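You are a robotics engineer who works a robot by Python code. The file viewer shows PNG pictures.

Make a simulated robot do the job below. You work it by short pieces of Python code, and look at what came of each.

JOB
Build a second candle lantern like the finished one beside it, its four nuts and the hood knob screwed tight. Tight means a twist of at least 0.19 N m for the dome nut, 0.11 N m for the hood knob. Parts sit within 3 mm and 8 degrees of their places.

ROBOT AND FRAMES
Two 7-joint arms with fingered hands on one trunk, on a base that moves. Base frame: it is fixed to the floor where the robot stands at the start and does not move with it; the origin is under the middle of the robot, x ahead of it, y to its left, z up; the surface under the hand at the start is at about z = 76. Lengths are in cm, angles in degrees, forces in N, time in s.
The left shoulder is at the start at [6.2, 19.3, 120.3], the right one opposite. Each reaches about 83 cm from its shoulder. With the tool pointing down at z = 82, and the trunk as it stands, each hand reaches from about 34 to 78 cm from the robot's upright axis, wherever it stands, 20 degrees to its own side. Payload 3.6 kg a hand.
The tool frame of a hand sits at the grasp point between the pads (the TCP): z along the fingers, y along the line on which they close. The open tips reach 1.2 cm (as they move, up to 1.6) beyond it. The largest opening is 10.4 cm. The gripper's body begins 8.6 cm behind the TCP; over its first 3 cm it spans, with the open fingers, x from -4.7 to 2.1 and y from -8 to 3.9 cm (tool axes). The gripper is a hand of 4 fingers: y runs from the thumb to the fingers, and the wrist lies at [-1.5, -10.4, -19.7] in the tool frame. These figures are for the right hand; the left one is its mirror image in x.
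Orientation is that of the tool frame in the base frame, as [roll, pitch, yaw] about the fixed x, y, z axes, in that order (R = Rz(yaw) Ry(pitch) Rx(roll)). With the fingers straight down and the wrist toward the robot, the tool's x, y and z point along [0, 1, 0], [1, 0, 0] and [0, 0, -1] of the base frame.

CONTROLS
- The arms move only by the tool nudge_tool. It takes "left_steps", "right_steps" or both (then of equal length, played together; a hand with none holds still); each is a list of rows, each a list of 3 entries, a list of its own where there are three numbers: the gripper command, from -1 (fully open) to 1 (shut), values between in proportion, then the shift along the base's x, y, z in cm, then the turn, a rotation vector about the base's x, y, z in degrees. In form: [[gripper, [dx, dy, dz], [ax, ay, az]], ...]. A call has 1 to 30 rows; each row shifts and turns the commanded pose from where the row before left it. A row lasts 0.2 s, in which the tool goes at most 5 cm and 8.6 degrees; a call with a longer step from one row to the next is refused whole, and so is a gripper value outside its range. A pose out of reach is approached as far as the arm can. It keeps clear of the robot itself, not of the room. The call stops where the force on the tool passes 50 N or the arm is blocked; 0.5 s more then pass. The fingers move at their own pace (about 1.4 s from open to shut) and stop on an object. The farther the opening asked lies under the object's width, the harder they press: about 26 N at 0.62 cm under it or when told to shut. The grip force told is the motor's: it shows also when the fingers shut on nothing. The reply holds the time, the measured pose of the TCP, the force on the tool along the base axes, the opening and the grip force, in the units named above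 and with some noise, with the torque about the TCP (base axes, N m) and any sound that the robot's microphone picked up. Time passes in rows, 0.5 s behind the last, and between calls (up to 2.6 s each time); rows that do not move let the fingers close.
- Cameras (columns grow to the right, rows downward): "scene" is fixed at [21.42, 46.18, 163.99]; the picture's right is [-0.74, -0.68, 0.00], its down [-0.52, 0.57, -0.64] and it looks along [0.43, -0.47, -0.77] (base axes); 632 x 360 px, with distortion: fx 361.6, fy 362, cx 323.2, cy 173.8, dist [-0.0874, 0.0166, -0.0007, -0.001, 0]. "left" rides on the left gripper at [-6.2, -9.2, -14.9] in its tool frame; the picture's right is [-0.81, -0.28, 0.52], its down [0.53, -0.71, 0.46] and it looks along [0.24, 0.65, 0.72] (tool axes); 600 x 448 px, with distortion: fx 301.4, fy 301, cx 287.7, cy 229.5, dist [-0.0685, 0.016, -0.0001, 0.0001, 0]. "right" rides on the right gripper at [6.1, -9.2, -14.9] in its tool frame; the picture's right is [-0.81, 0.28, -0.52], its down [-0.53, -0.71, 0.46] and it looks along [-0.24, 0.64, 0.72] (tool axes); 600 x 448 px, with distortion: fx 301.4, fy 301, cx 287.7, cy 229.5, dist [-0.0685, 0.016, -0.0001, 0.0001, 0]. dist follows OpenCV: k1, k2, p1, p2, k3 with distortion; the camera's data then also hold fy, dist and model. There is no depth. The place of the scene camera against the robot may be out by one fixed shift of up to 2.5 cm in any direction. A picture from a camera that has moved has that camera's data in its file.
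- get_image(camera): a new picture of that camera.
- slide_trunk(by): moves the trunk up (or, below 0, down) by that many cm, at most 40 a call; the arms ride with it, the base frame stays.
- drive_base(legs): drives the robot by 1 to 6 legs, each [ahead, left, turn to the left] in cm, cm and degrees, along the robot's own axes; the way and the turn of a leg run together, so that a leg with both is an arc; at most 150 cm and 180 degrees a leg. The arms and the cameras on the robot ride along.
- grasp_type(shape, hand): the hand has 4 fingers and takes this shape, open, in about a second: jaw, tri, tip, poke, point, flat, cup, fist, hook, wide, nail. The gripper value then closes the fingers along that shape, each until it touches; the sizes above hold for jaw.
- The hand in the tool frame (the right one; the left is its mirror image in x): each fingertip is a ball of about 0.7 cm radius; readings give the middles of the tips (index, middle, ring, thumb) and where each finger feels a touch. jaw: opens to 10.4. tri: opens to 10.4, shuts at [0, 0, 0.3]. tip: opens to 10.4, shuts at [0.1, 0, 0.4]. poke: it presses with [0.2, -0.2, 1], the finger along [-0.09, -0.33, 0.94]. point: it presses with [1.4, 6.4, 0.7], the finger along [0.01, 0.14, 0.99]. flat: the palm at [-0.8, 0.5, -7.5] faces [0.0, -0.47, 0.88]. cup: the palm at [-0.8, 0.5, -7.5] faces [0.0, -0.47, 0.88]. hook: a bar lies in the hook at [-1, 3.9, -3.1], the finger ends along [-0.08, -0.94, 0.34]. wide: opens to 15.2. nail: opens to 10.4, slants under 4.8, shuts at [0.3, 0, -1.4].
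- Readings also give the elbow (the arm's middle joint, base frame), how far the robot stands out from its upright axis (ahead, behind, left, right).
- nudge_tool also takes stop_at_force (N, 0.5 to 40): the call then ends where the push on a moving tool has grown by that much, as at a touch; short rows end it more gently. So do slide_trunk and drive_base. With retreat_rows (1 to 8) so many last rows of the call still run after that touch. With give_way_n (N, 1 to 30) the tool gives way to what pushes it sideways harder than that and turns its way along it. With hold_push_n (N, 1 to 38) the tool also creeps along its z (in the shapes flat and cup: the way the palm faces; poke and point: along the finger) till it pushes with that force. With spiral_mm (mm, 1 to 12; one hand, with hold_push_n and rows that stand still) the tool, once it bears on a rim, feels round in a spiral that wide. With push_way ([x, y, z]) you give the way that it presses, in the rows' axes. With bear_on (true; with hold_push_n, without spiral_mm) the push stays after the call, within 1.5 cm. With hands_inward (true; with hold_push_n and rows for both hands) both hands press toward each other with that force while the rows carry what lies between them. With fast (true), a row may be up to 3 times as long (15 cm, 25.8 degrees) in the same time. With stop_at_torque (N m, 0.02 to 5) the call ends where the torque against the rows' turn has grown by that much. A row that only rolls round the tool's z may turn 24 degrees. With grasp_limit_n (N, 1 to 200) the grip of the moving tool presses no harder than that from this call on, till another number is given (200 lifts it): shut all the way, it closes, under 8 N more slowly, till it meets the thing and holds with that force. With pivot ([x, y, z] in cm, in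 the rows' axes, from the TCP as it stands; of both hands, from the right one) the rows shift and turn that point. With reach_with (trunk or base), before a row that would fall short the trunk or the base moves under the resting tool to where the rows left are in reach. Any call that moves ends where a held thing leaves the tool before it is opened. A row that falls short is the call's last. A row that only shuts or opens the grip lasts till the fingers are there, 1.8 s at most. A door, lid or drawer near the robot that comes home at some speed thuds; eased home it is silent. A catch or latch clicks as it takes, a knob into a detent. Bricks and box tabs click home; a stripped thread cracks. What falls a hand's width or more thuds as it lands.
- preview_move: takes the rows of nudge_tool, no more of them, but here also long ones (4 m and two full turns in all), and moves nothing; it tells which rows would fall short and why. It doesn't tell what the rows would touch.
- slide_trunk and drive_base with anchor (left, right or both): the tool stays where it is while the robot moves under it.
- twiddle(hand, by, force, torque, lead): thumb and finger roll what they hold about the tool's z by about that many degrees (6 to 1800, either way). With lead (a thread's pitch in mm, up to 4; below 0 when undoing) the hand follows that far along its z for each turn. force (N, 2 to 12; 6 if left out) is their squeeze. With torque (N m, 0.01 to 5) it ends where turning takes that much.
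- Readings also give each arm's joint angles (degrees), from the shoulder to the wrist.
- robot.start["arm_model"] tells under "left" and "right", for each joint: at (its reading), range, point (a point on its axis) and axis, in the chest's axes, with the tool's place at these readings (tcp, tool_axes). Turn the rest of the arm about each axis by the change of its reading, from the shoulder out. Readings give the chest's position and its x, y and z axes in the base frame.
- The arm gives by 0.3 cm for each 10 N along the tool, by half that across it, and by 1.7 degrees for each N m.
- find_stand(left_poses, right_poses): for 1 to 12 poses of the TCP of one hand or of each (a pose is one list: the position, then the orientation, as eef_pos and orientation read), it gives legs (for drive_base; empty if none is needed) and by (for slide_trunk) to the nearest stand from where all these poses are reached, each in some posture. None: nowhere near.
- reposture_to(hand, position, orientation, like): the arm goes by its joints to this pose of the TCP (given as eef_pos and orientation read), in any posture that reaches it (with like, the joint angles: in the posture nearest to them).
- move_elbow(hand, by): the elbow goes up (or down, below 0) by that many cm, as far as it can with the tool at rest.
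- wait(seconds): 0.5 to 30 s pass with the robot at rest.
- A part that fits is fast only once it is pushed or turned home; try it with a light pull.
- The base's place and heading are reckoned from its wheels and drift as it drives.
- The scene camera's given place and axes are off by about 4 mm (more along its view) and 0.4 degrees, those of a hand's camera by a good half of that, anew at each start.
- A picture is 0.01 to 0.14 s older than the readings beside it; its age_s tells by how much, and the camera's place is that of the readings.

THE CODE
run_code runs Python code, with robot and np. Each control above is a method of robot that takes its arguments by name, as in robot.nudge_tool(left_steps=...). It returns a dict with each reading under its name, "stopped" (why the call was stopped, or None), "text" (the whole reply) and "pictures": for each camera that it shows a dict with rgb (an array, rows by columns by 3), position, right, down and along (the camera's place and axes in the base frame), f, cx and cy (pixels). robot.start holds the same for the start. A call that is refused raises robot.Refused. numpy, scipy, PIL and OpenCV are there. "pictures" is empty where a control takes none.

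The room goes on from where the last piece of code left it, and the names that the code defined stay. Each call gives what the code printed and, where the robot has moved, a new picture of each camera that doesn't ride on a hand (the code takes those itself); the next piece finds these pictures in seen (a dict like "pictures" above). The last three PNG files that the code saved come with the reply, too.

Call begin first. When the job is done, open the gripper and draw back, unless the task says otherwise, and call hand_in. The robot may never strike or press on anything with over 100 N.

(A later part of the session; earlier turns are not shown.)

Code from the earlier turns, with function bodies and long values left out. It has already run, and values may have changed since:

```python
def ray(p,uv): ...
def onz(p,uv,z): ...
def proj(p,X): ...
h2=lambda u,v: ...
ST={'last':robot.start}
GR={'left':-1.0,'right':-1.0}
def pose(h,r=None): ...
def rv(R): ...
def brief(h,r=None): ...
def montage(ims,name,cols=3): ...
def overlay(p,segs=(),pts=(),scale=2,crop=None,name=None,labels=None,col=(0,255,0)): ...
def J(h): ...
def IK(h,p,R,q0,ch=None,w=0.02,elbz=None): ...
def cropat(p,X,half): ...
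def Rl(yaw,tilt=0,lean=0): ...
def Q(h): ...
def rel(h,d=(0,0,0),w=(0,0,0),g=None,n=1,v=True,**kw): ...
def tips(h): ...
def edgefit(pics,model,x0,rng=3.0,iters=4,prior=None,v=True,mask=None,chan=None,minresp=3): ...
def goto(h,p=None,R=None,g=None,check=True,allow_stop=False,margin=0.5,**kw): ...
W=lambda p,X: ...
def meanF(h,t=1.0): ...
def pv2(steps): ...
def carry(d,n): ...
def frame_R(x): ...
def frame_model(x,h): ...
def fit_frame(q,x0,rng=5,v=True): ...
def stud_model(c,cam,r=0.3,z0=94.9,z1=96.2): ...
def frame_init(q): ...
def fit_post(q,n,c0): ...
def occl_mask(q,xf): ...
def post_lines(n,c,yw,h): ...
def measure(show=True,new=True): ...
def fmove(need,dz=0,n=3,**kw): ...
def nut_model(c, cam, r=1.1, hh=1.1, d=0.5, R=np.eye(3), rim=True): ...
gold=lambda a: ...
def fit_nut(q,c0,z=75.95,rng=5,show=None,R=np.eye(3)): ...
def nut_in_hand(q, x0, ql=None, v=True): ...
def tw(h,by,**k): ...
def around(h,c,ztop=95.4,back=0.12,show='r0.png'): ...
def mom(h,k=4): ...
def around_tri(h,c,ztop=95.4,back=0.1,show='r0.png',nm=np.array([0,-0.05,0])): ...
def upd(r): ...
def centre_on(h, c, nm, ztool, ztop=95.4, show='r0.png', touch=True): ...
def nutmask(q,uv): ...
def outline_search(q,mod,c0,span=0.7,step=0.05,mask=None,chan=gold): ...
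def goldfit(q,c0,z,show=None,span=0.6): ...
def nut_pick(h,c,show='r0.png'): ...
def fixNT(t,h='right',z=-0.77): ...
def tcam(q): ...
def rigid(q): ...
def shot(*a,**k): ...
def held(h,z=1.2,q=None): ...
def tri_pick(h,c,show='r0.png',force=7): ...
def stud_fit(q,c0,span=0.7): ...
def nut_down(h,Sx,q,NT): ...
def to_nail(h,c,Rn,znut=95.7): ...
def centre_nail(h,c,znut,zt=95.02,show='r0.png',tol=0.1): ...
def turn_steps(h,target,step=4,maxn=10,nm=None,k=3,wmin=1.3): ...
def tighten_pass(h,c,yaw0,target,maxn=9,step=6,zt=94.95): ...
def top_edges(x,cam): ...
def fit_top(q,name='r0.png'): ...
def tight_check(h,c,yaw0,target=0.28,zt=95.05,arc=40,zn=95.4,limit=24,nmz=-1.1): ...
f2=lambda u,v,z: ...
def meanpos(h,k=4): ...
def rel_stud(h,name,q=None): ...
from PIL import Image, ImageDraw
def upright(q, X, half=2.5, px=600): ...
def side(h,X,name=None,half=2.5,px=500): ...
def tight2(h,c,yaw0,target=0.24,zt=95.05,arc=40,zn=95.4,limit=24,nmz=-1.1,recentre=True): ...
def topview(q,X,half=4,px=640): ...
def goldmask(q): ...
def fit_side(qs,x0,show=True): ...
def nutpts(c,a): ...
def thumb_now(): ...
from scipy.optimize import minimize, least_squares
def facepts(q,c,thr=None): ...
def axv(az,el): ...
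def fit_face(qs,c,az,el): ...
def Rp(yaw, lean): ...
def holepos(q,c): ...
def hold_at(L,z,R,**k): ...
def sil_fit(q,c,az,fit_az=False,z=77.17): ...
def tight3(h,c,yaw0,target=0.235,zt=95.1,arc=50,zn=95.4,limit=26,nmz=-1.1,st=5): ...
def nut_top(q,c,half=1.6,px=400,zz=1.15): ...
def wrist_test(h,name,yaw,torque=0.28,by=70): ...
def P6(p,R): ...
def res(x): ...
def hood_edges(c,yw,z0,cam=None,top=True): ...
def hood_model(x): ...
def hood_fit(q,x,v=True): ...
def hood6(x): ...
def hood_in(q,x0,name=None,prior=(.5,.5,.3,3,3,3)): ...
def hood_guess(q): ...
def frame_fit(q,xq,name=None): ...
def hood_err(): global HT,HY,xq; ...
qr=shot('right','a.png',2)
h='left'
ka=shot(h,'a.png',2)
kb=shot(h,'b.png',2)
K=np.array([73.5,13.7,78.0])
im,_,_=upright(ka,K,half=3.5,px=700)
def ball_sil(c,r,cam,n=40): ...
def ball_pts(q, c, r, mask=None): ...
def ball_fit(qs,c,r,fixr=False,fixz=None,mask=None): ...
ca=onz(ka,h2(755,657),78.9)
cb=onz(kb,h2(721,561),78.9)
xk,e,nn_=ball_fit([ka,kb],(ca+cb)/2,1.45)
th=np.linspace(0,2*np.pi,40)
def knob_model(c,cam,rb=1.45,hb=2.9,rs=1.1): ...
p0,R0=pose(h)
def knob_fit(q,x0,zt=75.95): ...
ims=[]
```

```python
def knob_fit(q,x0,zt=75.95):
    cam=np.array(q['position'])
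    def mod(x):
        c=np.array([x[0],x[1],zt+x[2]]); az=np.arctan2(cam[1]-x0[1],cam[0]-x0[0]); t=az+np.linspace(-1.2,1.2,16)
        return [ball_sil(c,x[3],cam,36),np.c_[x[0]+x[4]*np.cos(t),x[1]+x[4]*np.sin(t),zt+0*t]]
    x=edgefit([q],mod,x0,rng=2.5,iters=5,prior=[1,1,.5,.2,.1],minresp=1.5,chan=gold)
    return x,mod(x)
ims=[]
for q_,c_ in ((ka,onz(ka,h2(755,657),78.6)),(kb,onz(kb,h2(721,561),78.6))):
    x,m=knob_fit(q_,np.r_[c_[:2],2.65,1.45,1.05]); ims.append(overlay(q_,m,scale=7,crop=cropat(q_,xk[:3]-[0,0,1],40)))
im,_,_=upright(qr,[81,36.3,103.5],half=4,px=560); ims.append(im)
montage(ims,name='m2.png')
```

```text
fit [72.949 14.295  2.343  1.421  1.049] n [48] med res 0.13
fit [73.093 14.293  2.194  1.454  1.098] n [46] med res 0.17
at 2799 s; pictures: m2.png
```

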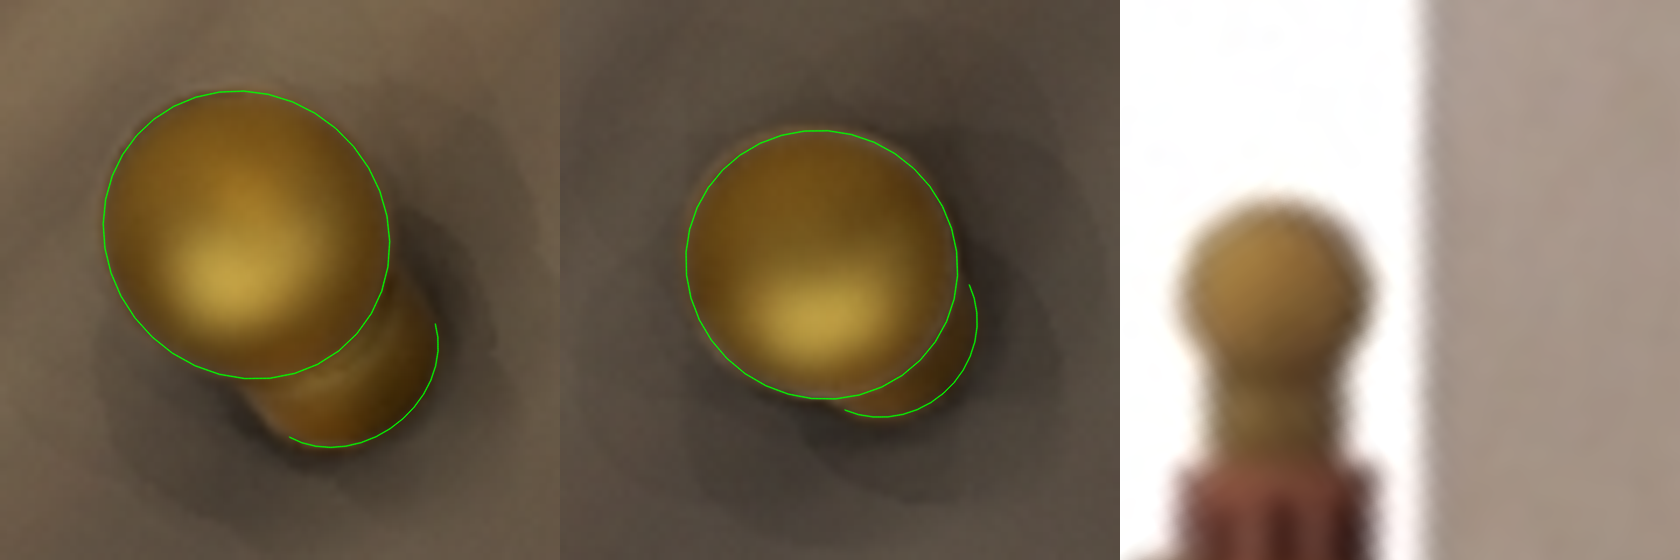

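```python
def ballfit(q,c0,z,show=None,r=1.46,span=0.5):
    T=proj(q,[W(q,t) for t in q['tips']]); m=1 if q['cam']=='right' else -1
    def mk(q_,uv):
        ub=290+np.interp(uv[:,1],[215,240,260,290,330],[45,20,14,12,10]); u=uv[:,0] if m==1 else 575.4-uv[:,0]
        return (np.linalg.norm(uv-T[3]-[2*m,-1],axis=1)>19)&(u<ub)
    mod=lambda c:[ball_sil(c,r,q['position'],40)]
    c=outline_search(q,mod,np.r_[c0[:2],z],span=span,mask=mk)
    x=edgefit([q],lambda x:mod(np.r_[x,z]),c[:2],rng=1.5,iters=3,prior=[.1,.1],chan=gold,minresp=1.5,v=False,mask=lambda pp,X,uv:mk(pp,uv))
    c=np.r_[x,z]
    im=overlay(q,knob_model(c,q['position'],r,2.55,1.05),pts=[W(q,t) for t in q['tips']],scale=5,crop=cropat(q,c,55),name=show)
    return c,im
KC,im0=ballfit(kb,[72.85,14.35],78.5); print(KC)
R=Rl(-35)
goto(h,np.r_[KC[:2],82.5],R,step=1.5)
ims=[]
nm=np.array([0,0.03,0])
for zt in (79.8,78.7,78.7):
    q=shot(h); KC,im=ballfit(q,KC,78.5); ims.append(im); t=q['tR'].T@(KC-q['tp']); print(KC,'in tool',t)
    d=q['tR']@((t-nm)*[1,1,0]); d[2]=zt-q['tp'][2]
    if np.linalg.norm(d)>0.1:
        r=rel(h,d,n=max(2,int(abs(d[2])/0.4)),stop_at_force=3.5); assert not r['stopped']
q=shot(h); KC,im=ballfit(q,KC,78.5); t=q['tR'].T@(KC-q['tp']); print(KC,'in tool',t)
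montage([ims[0],ims[1],im],name='m2.png')
```

```text
[72.91 14.32 78.5 ]
left t 2800.8 pos [72.75, 14.35, 82.5] ori [-180.0, 0.3, 55.0] F [0.4, -0.4, -1.0] M [0.02, -0.01, 0.02] w 4.57 gf 0.1 stop None
pic 527 left
[72.71 14.38 78.5 ] in tool [-0.03 -0.07  3.99]
left t 2803.0 pos [72.66, 14.37, 79.77] ori [-180.0, 0.3, 55.0] F [-0.2, -0.4, 0.1] M [-0.04, 0.0, -0.01] w 4.57 gf 0.1 stop None
pic 528 left
[72.74 14.3  78.5 ] in tool [-0.04  0.06  1.23]
left t 2804.4 pos [72.68, 14.34, 78.72] ori [179.9, 0.3, 55.0] F [-0.3, 0.1, 0.7] M [-0.01, 0.03, -0.01] w 4.57 gf 0.1 stop None
pic 529 left
[72.9  14.36 78.5 ] in tool [0.12 0.18 0.24]
left t 2805.7 pos [72.94, 14.28, 78.58] ori [179.9, 0.3, 55.0] F [0.9, -1.2, -0.1] M [-0.01, -0.02, 0.01] w 4.57 gf 0.0 stop None
pic 530 left
[72.88 14.33 78.5 ] in tool [-0.05 -0.06  0.14]
at 2806 s; pictures: scene, m2.png
```

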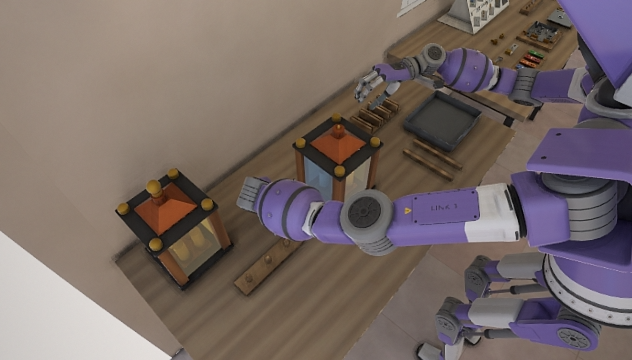

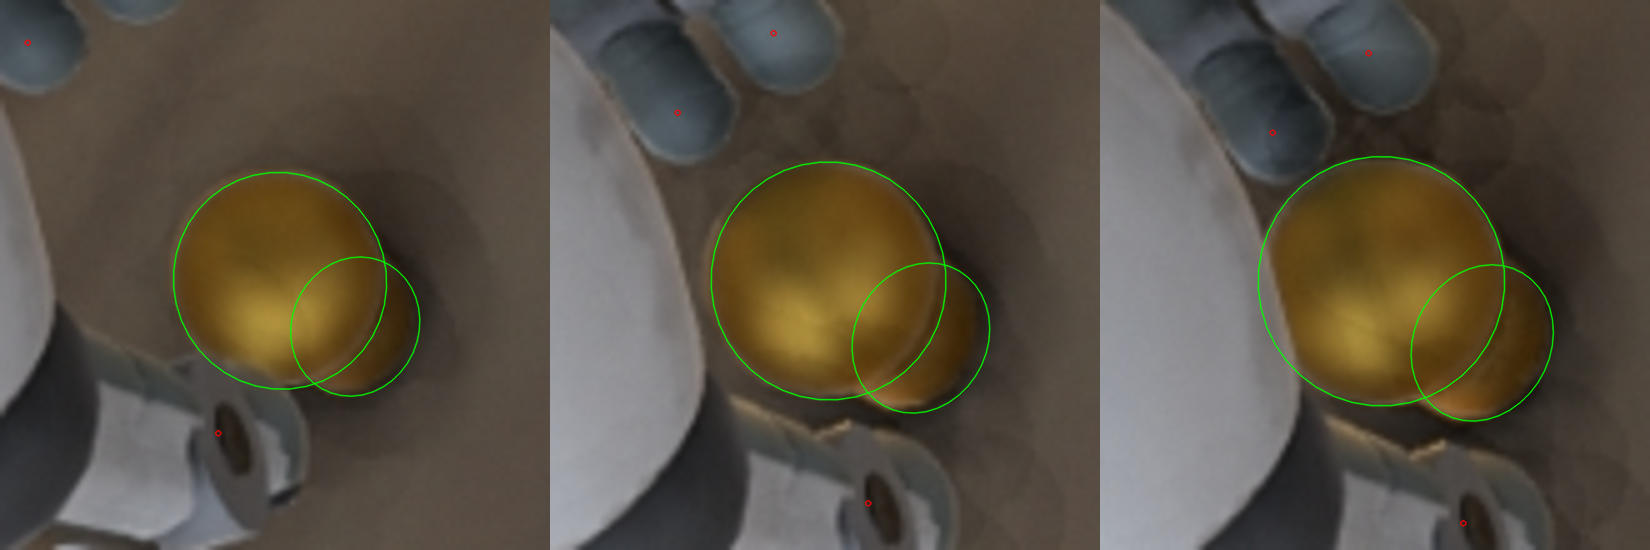

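```python
rel(h,g=1,n=6,grasp_limit_n=7); tips(h)
q1=shot(h); K1,im1=ballfit(q1,KC,78.4); print(K1,q1['tR'].T@(K1-q1['tp']))
rel(h,(0,0,1.0),n=3); tips(h)
q2=shot(h); KT=q1['tR'].T@(K1-q1['tp']); K2,im2=ballfit(q2,W(q2,KT),W(q2,KT)[2]); print(K2,q2['tR'].T@(K2-q2['tp']))
print(meanF(h))
montage([im1,im2],name='m2.png',cols=2)
```

```text
left t 2808.6 pos [72.94, 14.3, 78.55] ori [-180.0, 0.3, 55.0] F [-0.5, -0.8, -0.4] M [-0.01, 0.03, 0.02] w 2.22 gf 6.6 stop None
  tips [[-0.8, 1.67, 0.33], [0.92, 1.84, 0.41], [2.55, -0.56, -6.53], [-0.03, -1.98, 0.37]] touch [[-0.56, 1.3, 0.15], [0.73, 1.3, 0.2], None, [-0.04, -1.52, 0.15]] sound []
pic 531 left
[72.91 14.36 78.4 ] [-0.01 -0.04  0.19]
left t 2810.1 pos [72.96, 14.41, 79.66] ori [-180.0, 0.3, 55.0] F [-0.6, -0.5, -1.8] M [0.02, -0.02, -0.03] w 2.23 gf 7.2 stop None
  tips [[-0.8, 1.67, 0.33], [0.92, 1.84, 0.41], [2.5, -0.52, -6.52], [-0.03, -1.98, 0.37]] touch [[-0.58, 1.41, 0.19], [0.71, 1.3, 0.2], None, [-0.12, -1.53, 0.18]] sound []
pic 532 left
[72.88 14.48 79.5 ] [ 0.01 -0.04  0.19]
meanF [0.11, -0.12, -0.97] M [-0.03, 0.03, -0.04] w 2.19 gf 7.2
[ 0.11 -0.12 -0.97]
at 2812 s; pictures: scene, m2.png
```

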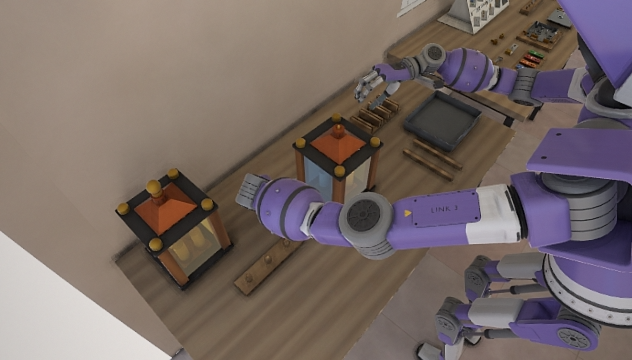

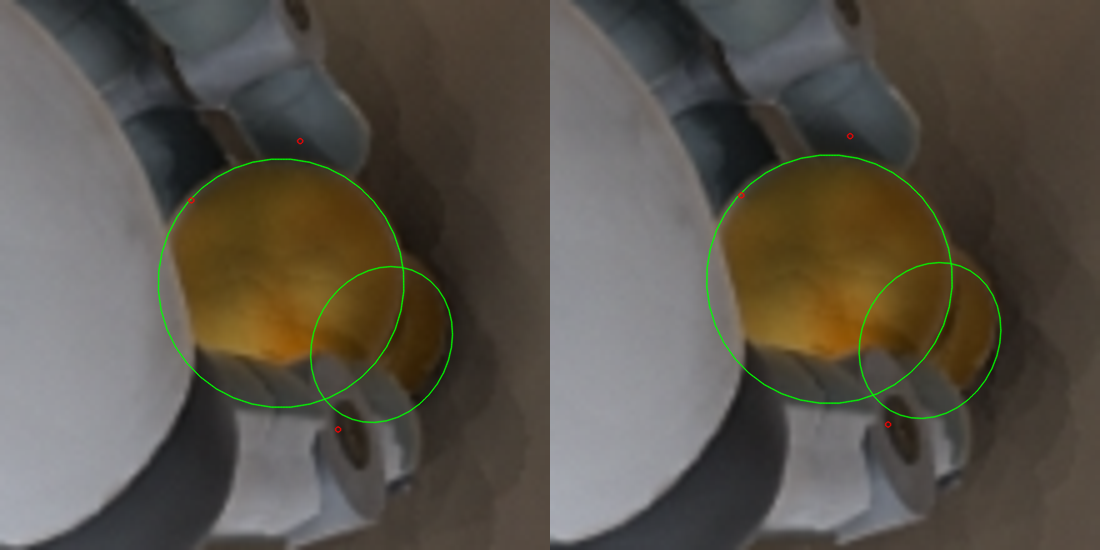

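```python
def kheld():
    global KT
    q=shot(h); K2,im=ballfit(q,W(q,KT),W(q,KT)[2]); t=q['tR'].T@(K2-q['tp']); print('ball in tool',t,'w',ST['last'][h+'_gripper_width']); return t,im,q
goto(h,(72.5,14.3,84),None,step=1.0); t,im0,_=kheld(); tips(h); assert np.linalg.norm(t-KT)<0.2
goto(h,(70,13,107.2),Rl(-40),step=1.4,astep=3); t,im1,_=kheld(); tips(h); assert np.linalg.norm(t-KT)<0.25
goto(h,(64.42,-4.82,107.2),Rl(-45),step=1.4,astep=3); t,im2,q=kheld(); tips(h); J(h)
overlay(q,[],name='a.png')
I2=side('right',[64.42,-4.82,103.5],half=4.5,px=700)
montage([im2,np.array(I2)],name='m2.png',cols=2)
```

```text
left t 2813.5 pos [72.49, 14.38, 83.87] ori [-180.0, 0.3, 55.0] F [-0.2, 0.5, -1.5] M [0.03, 0.0, 0.01] w 2.19 gf 6.9 stop None
pic 533 left
ball in tool [0.02 0.03 0.19] w 2.15
  tips [[-0.94, 1.76, 0.4], [0.92, 1.84, 0.41], [2.47, -0.39, -6.51], [0.08, -1.87, 0.29]] touch [[-0.53, 1.27, 0.21], [0.72, 1.47, 0.13], None, [-0.03, -1.41, 0.1]] sound []
left t 2818.3 pos [69.74, 12.99, 107.41] ori [180.0, 0.0, 50.2] F [-0.5, -0.3, -1.4] M [-0.03, 0.01, -0.03] w 2.19 gf 6.7 stop None
pic 534 left
ball in tool [0.04 0.03 0.19] w 2.21
  tips [[-0.76, 1.7, 0.37], [0.92, 1.84, 0.41], [2.47, -0.39, -6.51], [-0.12, -1.9, 0.29]] touch [[-0.63, 1.33, 0.22], [0.64, 1.23, 0.27], None, [-0.17, -1.39, 0.13]] sound []
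left t 2822.6 pos [64.54, -4.95, 107.11] ori [-179.9, 0.0, 45.0] F [1.2, -0.3, -0.7] M [0.04, -0.03, 0.01] w 2.01 gf 6.8 stop None
pic 535 left
ball in tool [0.   0.05 0.19] w 2.01
  tips [[-0.82, 1.66, 0.49], [0.92, 1.84, 0.41], [2.47, -0.39, -6.51], [-0.12, -1.9, 0.29]] touch [[-0.56, 1.31, 0.28], [0.71, 1.4, 0.18], None, [-0.08, -1.37, 0.17]] sound []
  J [110.1, 51.6, -75.9, 99.5, 88.5, -64.6, 2.1] elbow [36.87, 22.12, 121.31]
pic 536 right
at 2824 s; pictures: scene, a.png, m2.png
```

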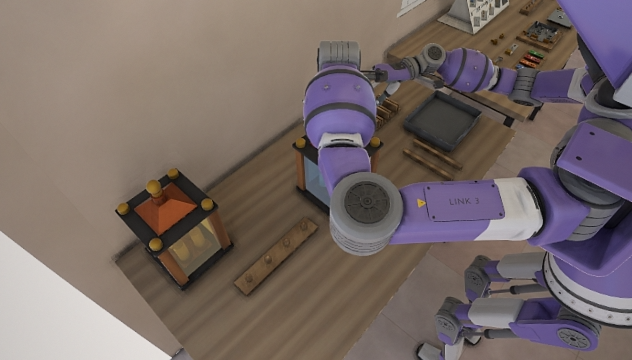

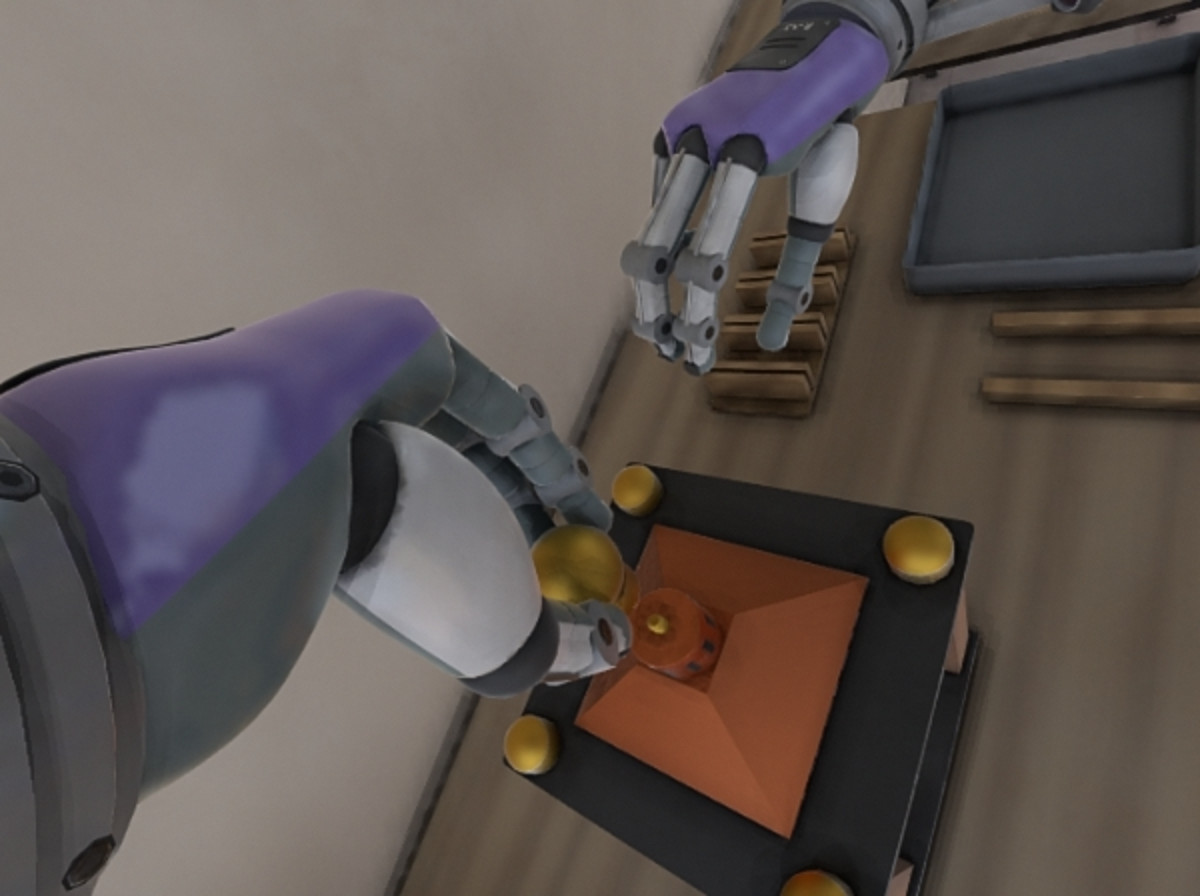

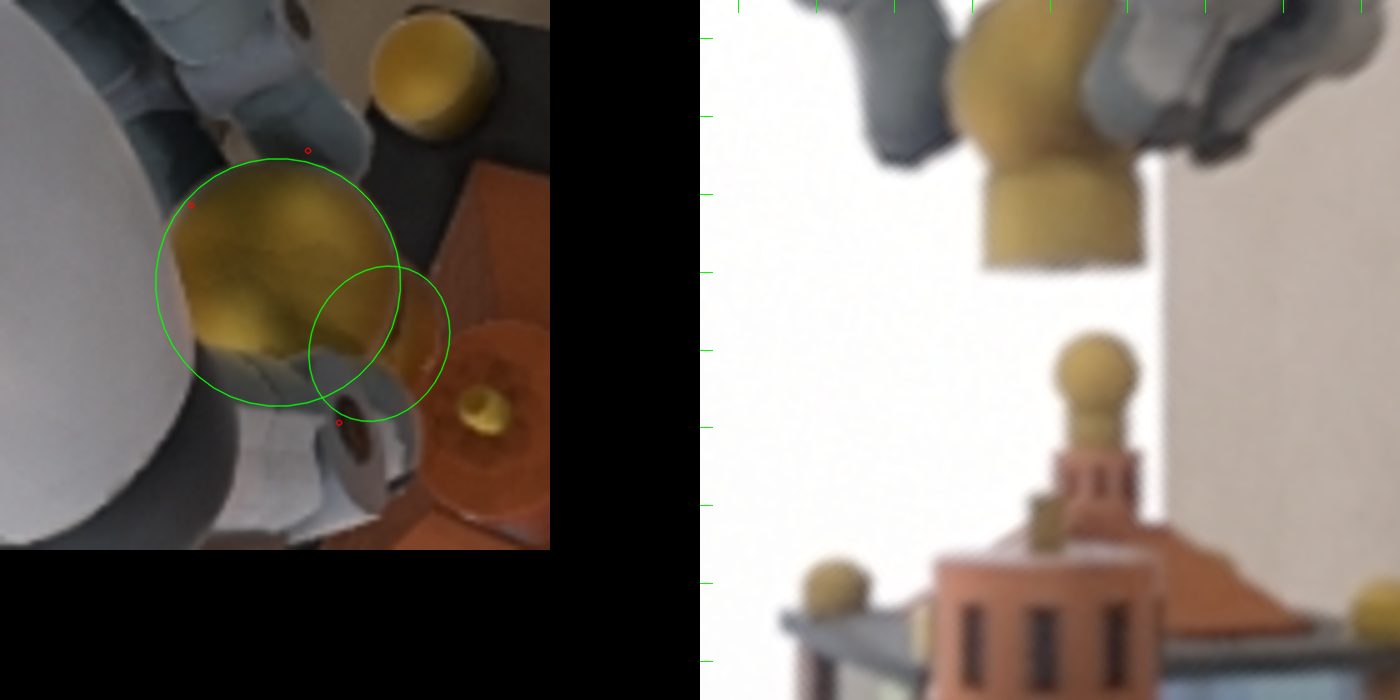

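```python
KS=np.array([64.42,-4.82,101.65])
def two(zc=102.8,half=3.5,px=700):
    ims=[]
    for cam in ('left','right'):
        q=shot(cam); im,r_,u_=upright(q,np.r_[KS[:2],zc],half,px); print(cam,'r',np.round(r_,2),'dist %.1f'%np.linalg.norm(np.array(q['position'])-np.r_[KS[:2],zc]))
        I=Image.fromarray(np.clip((im/255.)**(0.7 if cam=='left' else 1)*255,0,255).astype(np.uint8)); D=ImageDraw.Draw(I); s=px/half/2
        for k in np.arange(-3,3.1,0.5): D.line([(px/2+k*s,0),(px/2+k*s,12)],fill=(0,255,0)); D.line([(px/2+k*s,px-12),(px/2+k*s,px)],fill=(0,255,0))
        ims.append(np.array(I))
    montage(ims,name='m2.png',cols=2); return ims
ims0=two(); Image.fromarray(np.hstack(ims0)).save('m3.png')
rel(h,(-0.15,0.05,-1.6),n=4,stop_at_force=3.5)
ims1=two()
```

```text
pic 537 left
left r [-0.19 -0.98  0.  ] dist 21.7
pic 538 right
right r [ 0.95 -0.3   0.  ] dist 29.8
left t 2825.8 pos [64.46, -4.76, 105.63] ori [-179.8, 0.0, 45.0] F [0.2, 0.4, -0.8] M [0.0, 0.02, -0.02] w 2.12 gf 7.5 stop None
pic 539 left
left r [-0.19 -0.98  0.  ] dist 20.4
pic 540 right
right r [ 0.95 -0.3   0.  ] dist 29.8
at 2827 s; pictures: scene, m3.png, m2.png
```

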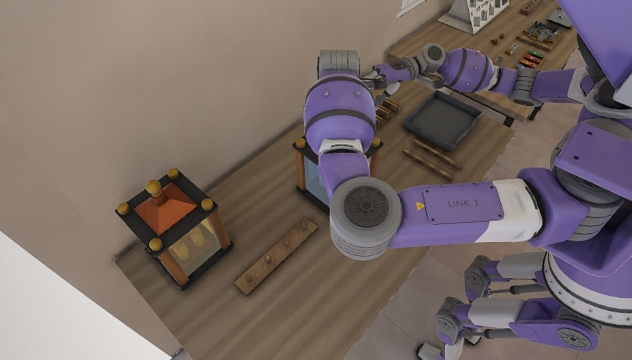

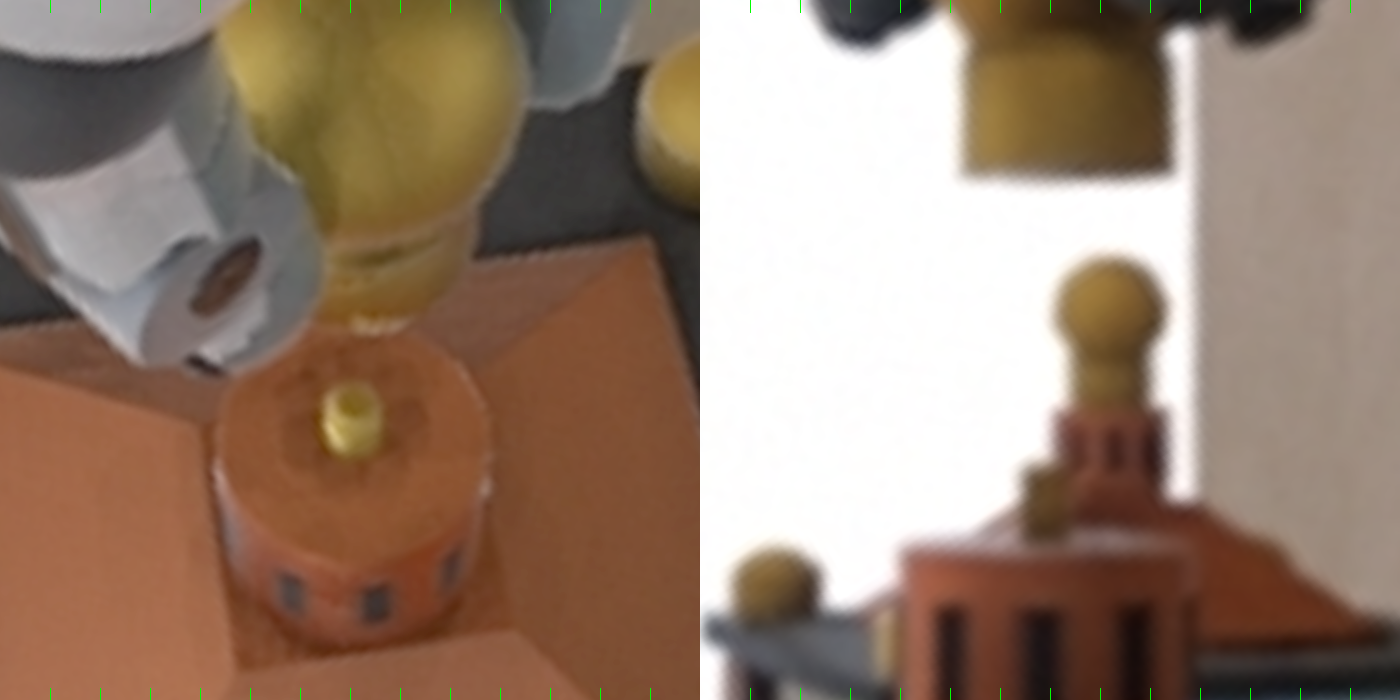

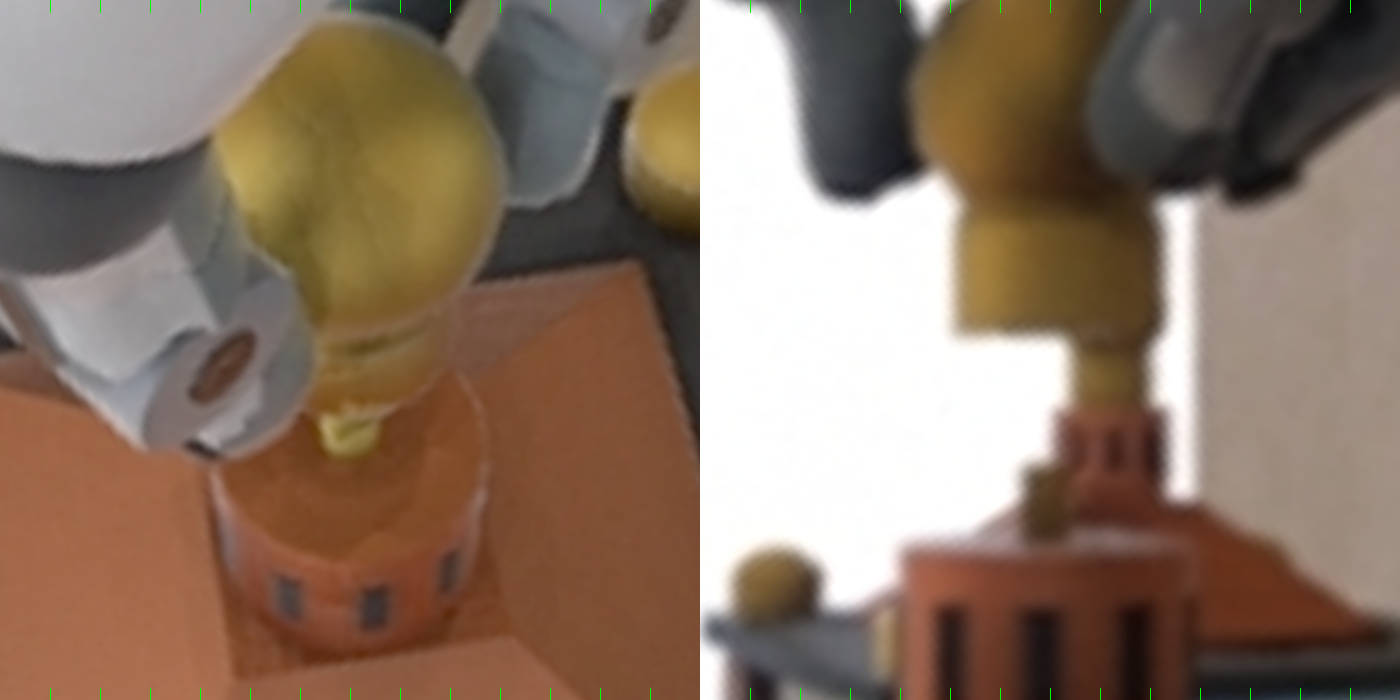

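```python
rel(h,(-0.1,0.05,-1.05),n=4,stop_at_force=3.5)
ims1=two()
```

```text
left t 2828.2 pos [64.1, -4.85, 104.52] ori [-179.9, 0.0, 45.0] F [0.6, 0.3, -0.9] M [0.0, -0.01, 0.01] w 2.22 gf 6.7 stop None
pic 541 left
left r [-0.18 -0.98  0.  ] dist 19.6
pic 542 right
right r [ 0.95 -0.3   0.  ] dist 29.8
at 2829 s; pictures: scene, m2.png
```

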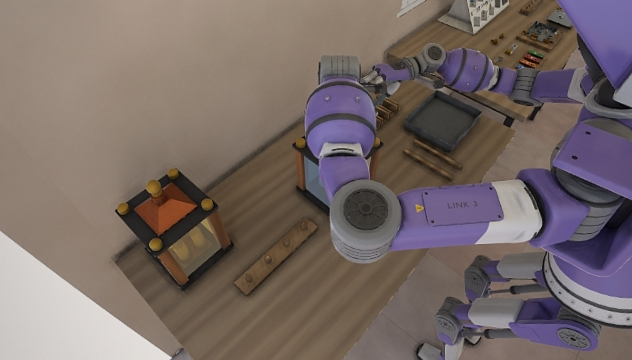

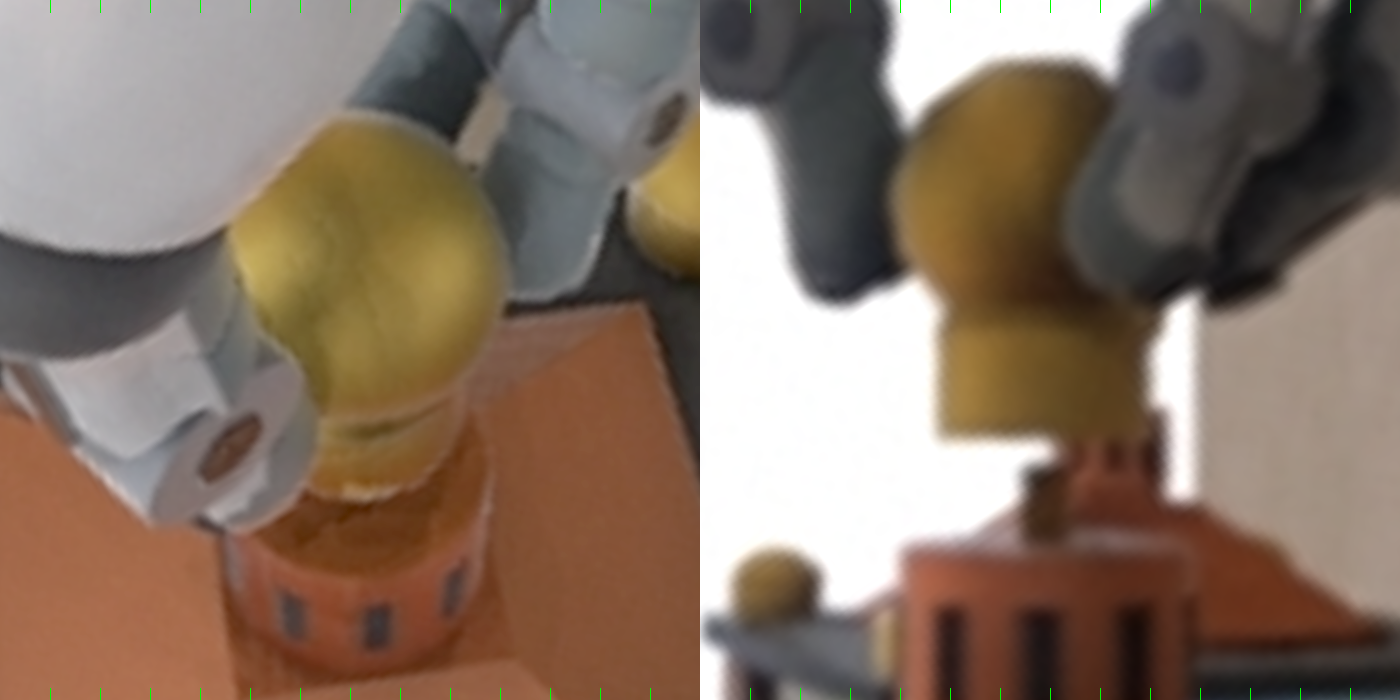

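```python
rel(h,(0.05,0.04,-1.0),n=10,stop_at_force=3); tips(h)
ims1=two()
```

```text
left t 2831.5 pos [64.24, -4.69, 103.66] ori [-180.0, 0.0, 44.9] F [-2.0, -1.2, 0.3] M [-0.01, 0.0, -0.05] w 2.08 gf 7.6 stop None
  tips [[-0.82, 1.54, 0.45], [0.87, 1.68, 0.42], [2.47, -0.39, -6.51], [-0.02, -1.97, 0.27]] touch [[-0.44, 1.19, 0.24], [0.72, 1.33, 0.16], None, [-0.09, -1.48, 0.06]] sound []
pic 543 left
left r [-0.2  -0.98  0.  ] dist 18.8
pic 544 right
right r [ 0.95 -0.3   0.  ] dist 29.8
at 2832 s; pictures: scene, m2.png
```

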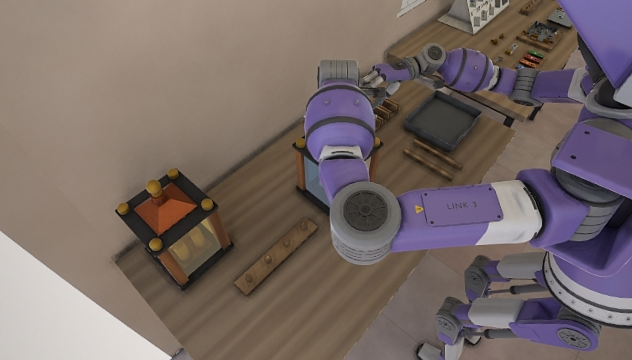

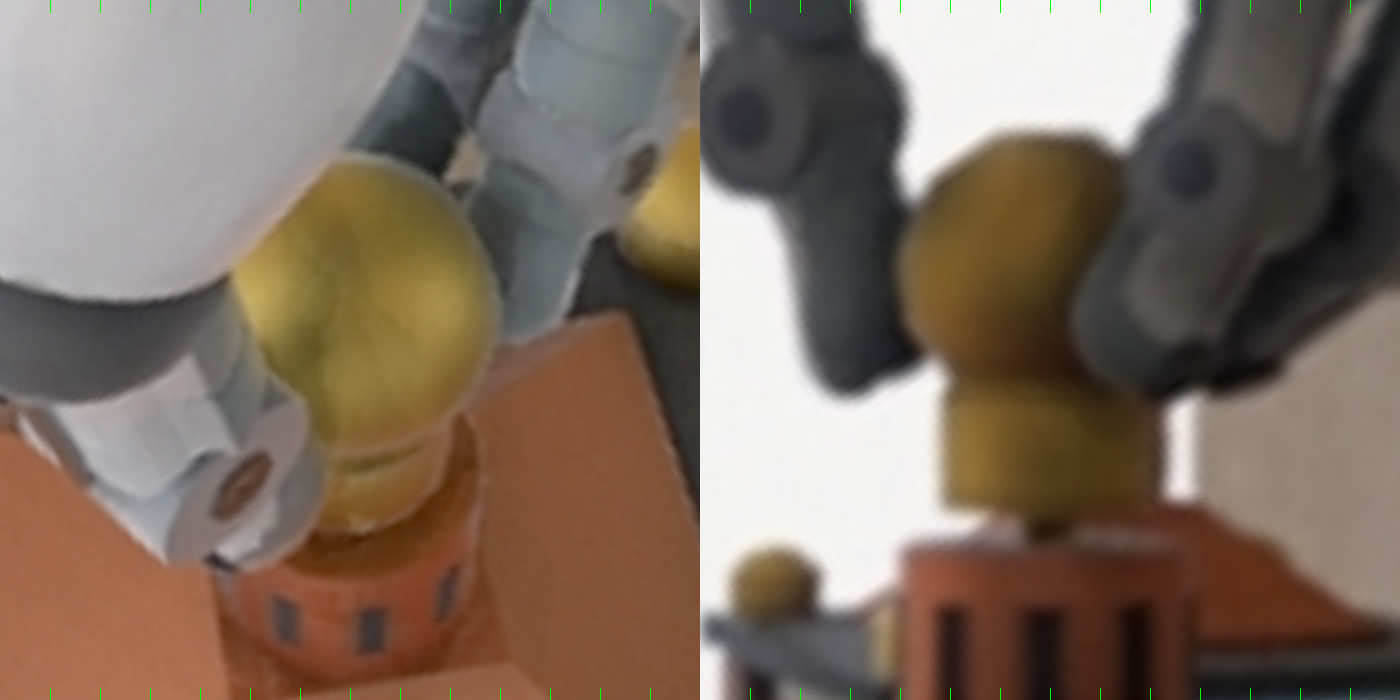

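```python
print(meanF(h))
rel(h,(-0.05,-0.03,0),(0,0,-35),n=10,hold_push_n=1.5,stop_at_torque=0.12); print(meanF(h)); J(h)
rel(h,g=0.1,n=1); rel(h,n=2,v=False)
rel(h,(0,0,3.5),n=4,stop_at_force=4)
ims1=two()
```

```text
meanF [-1.26, -1.25, -0.63] M [0.01, -0.01, -0.02] w 1.99 gf 6.9
[-1.26 -1.25 -0.63]
left t 2835.9 pos [64.33, -4.75, 103.35] ori [179.9, -0.2, 9.6] F [-0.7, 0.1, -0.1] M [0.01, -0.02, 0.02] w 1.68 gf 6.7 stop None
meanF [0.11, 0.2, -0.65] M [-0.06, 0.03, 0.02] w 1.68 gf 6.5
[ 0.11  0.2  -0.65]
  J [102.8, 44.9, -70.5, 82.4, 107.3, -74.5, -46.9] elbow [39.03, 19.54, 118.31]
left t 2838.4 pos [64.32, -4.76, 103.36] ori [-179.9, -0.1, 9.7] F [-0.2, 0.1, -0.5] M [0.03, 0.01, 0.01] w 4.53 gf 0.1 stop None
left t 2840.7 pos [64.31, -4.68, 106.87] ori [-180.0, -0.1, 9.7] F [-0.1, -0.6, 0.3] M [0.04, 0.02, -0.02] w 4.58 gf 0.2 stop None
pic 545 left
left r [-0.72 -0.69  0.  ] dist 21.6
pic 546 right
right r [ 0.95 -0.3   0.  ] dist 29.8
at 2842 s; pictures: scene, m2.png
```

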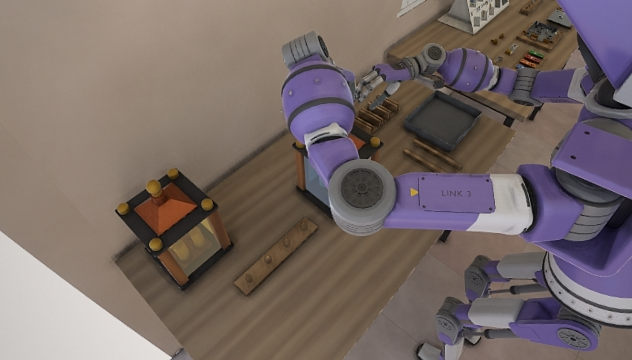

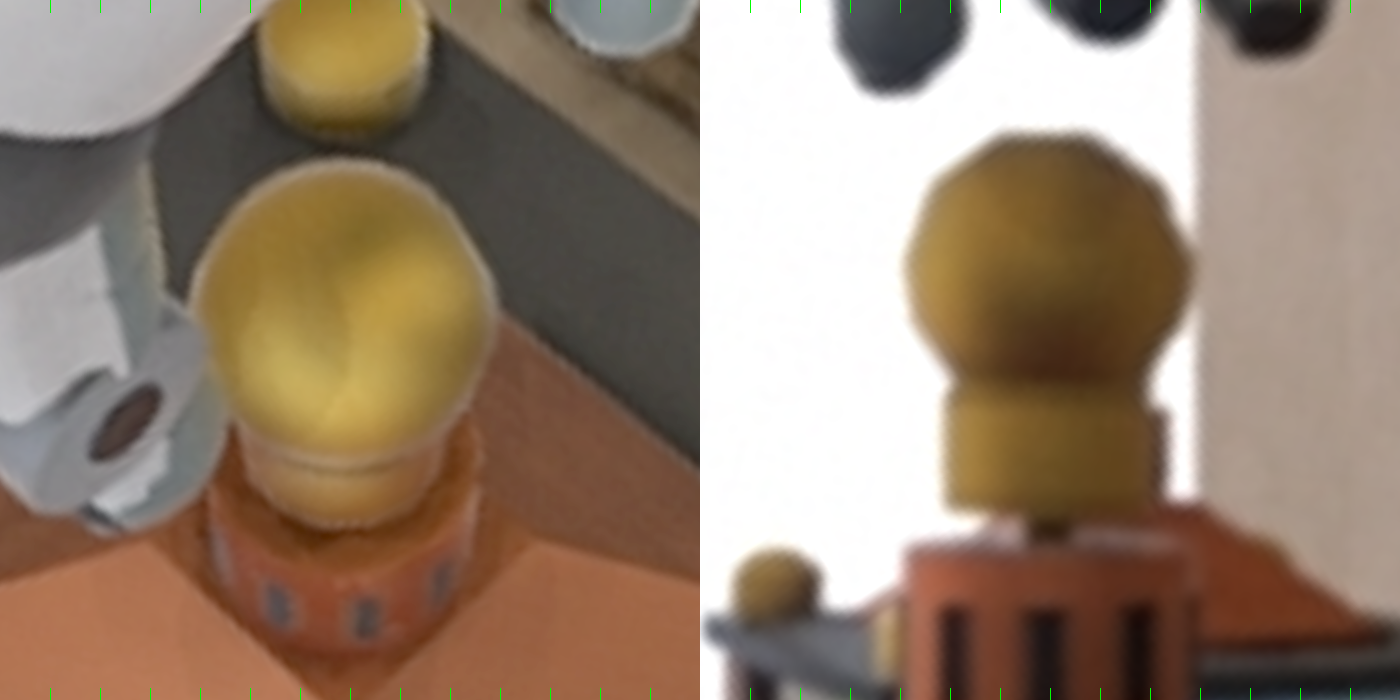

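```python
rel(h,(0,0,1.0),n=1,v=False)
upd(robot.grasp_type(shape='tip',hand=h)); GR[h]=-1; rel(h,g=0.2,n=1,v=False); tips(h)
goto(h,np.r_[KS[:2],107.0],Rl(-45),astep=6,margin=None)
def centre_ball(h,c,zb,zt,nm=(0,-0.06,0),tol=0.09):
    nm=np.array(nm,float)
    for it in range(6):
        q=shot(h); c,im=ballfit(q,c,zb); t=q['tR'].T@(c-q['tp']); print('ball in tool',t,'z',round(q['tp'][2],2))
        d=q['tR']@((t-nm)*[1,1,0]); dz=zt-q['tp'][2]; d[2]=0
        if (np.linalg.norm(d)<tol and abs(dz)<0.12) or it==5: break
        if dz<-1.5: dz+=0.7
        r=rel(h,d*(0.8 if it>1 else 1)+[0,0,dz],n=max(2,int(abs(dz)/0.4)),v=False,stop_at_force=3.5)
    brief(h); return c,im
KC,im=centre_ball(h,np.r_[KS[:2],103.62],103.62,103.95)
ims1=two()
```

```text
tips [[-0.02, 2.68, 0.38], [0.94, -0.37, -4.66], [2.39, -0.77, -5.52], [0.05, -2.8, 0.31]] touch None sound []
left t 2847.3 pos [64.17, -4.9, 107.05] ori [179.8, 0.0, 45.0] F [0.6, -0.9, -0.1] M [0.0, -0.02, -0.01] w 4.12 gf 0.1 stop None
pic 547 left
ball in tool [0.1  0.1  3.41] z 107.03
pic 548 left
ball in tool [-0.04 -0.06  1.17] z 104.79
pic 549 left
ball in tool [-0.09 -0.23  0.17] z 103.79
pic 550 left
ball in tool [ 0.02 -0.1   0.32] z 103.94
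left t 2852.2 pos [64.22, -4.88, 104.03] ori [179.9, -0.2, 44.9] F [-0.5, 0.0, -0.2] M [0.02, -0.01, 0.03] w 4.12 gf 0.1 stop None
pic 551 left
left r [-0.18 -0.98  0.  ] dist 19.1
pic 552 right
right r [ 0.95 -0.3   0.  ] dist 29.8
at 2853 s; pictures: scene, m2.png
```

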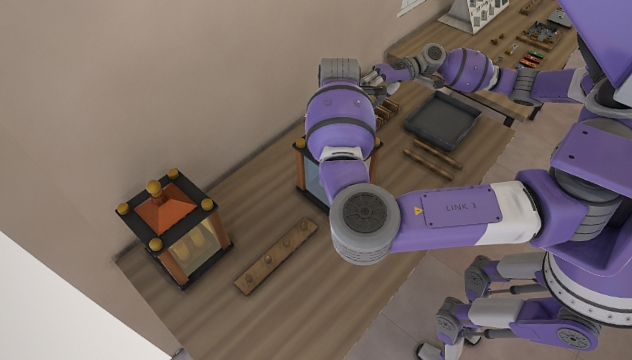

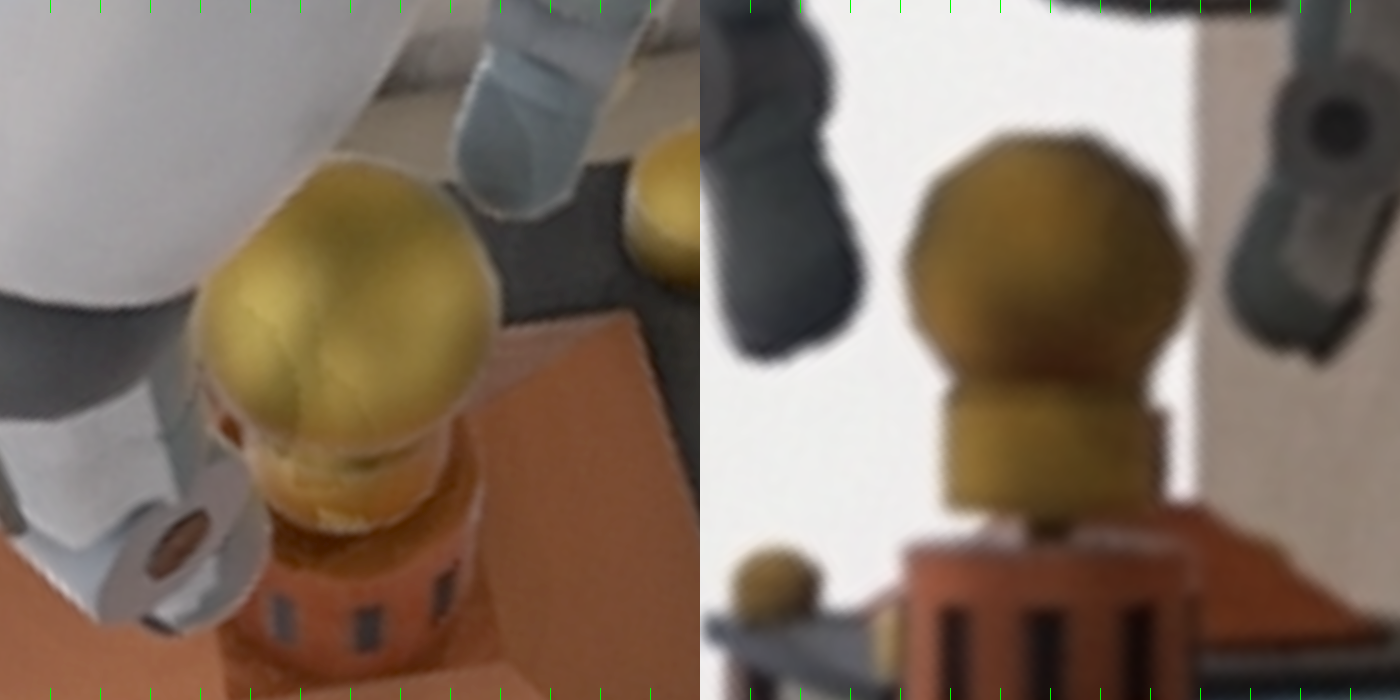

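```python
r=tw(h,360,force=5,torque=0.07,lead=0.6)
ims1=two()
```

```text
['time_s: 2880.2', 'stops so far: 1, the hardest at 62 N', 'fingers rolled: 360.0', 'strokes: 12']
left t 2880.2 pos [64.22, -4.89, 104.03] ori [179.9, -0.2, 44.9] F [-0.2, 0.0, 0.0] M [0.0, 0.01, 0.01] w 3.34 gf 0.0 stop None
  tips [[-0.06, 2.31, 0.38], [0.74, -0.41, -4.91], [2.44, -0.63, -5.71], [0.02, -2.56, 0.34]] touch None sound []
pic 553 left
left r [-0.18 -0.98  0.  ] dist 19.1
pic 554 right
right r [ 0.95 -0.3   0.  ] dist 29.8
at 2881 s; pictures: scene, m2.png
```

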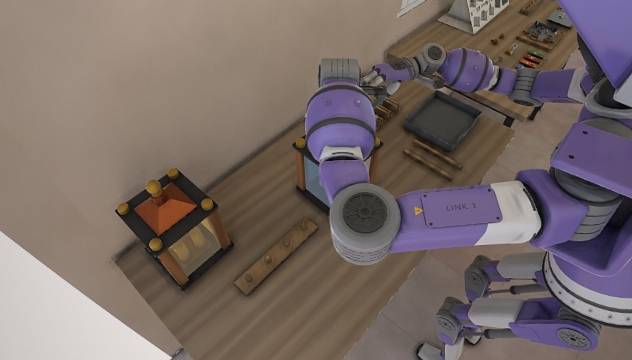

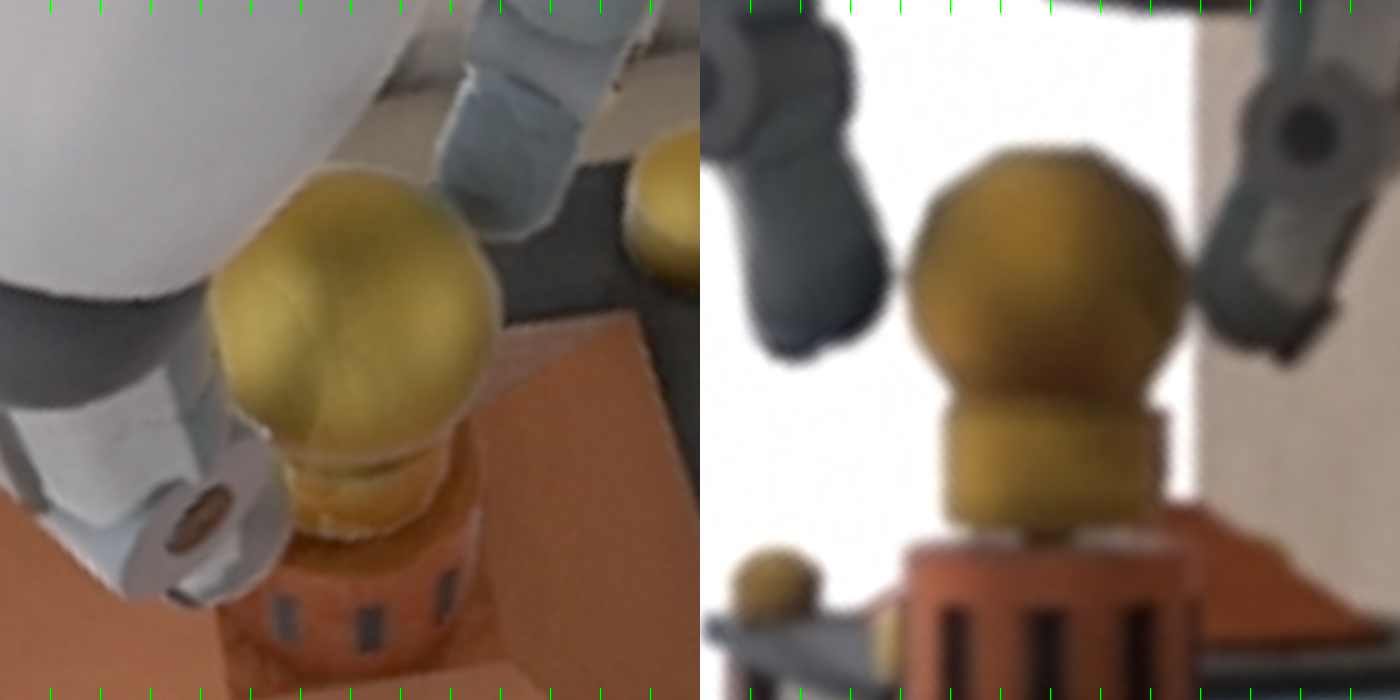

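```python
rel(h,(0,0,-0.18),n=1)
r=tw(h,600,force=6,torque=0.07,lead=0.4)
ims1=two()
```

```text
left t 2881.8 pos [64.27, -4.85, 103.88] ori [179.9, -0.2, 44.9] F [0.2, -0.9, 0.4] M [-0.01, -0.02, 0.03] w 3.92 gf 0.0 stop None
['time_s: 2918.4', 'stops so far: 1, the hardest at 62 N', 'fingers rolled: 599.0', 'strokes: 17']
left t 2918.4 pos [64.27, -4.88, 103.57] ori [179.8, -0.1, 45.0] F [0.7, -0.2, 0.4] M [-0.01, 0.0, 0.0] w 3.11 gf 0.1 stop None
  tips [[-0.09, 2.34, 0.33], [0.75, -0.28, -5.16], [2.52, -0.73, -5.75], [0.03, -2.46, 0.3]] touch None sound []
pic 555 left
left r [-0.18 -0.98  0.  ] dist 18.7
pic 556 right
right r [ 0.95 -0.3   0.  ] dist 29.8
at 2919 s; pictures: scene, m2.png
```

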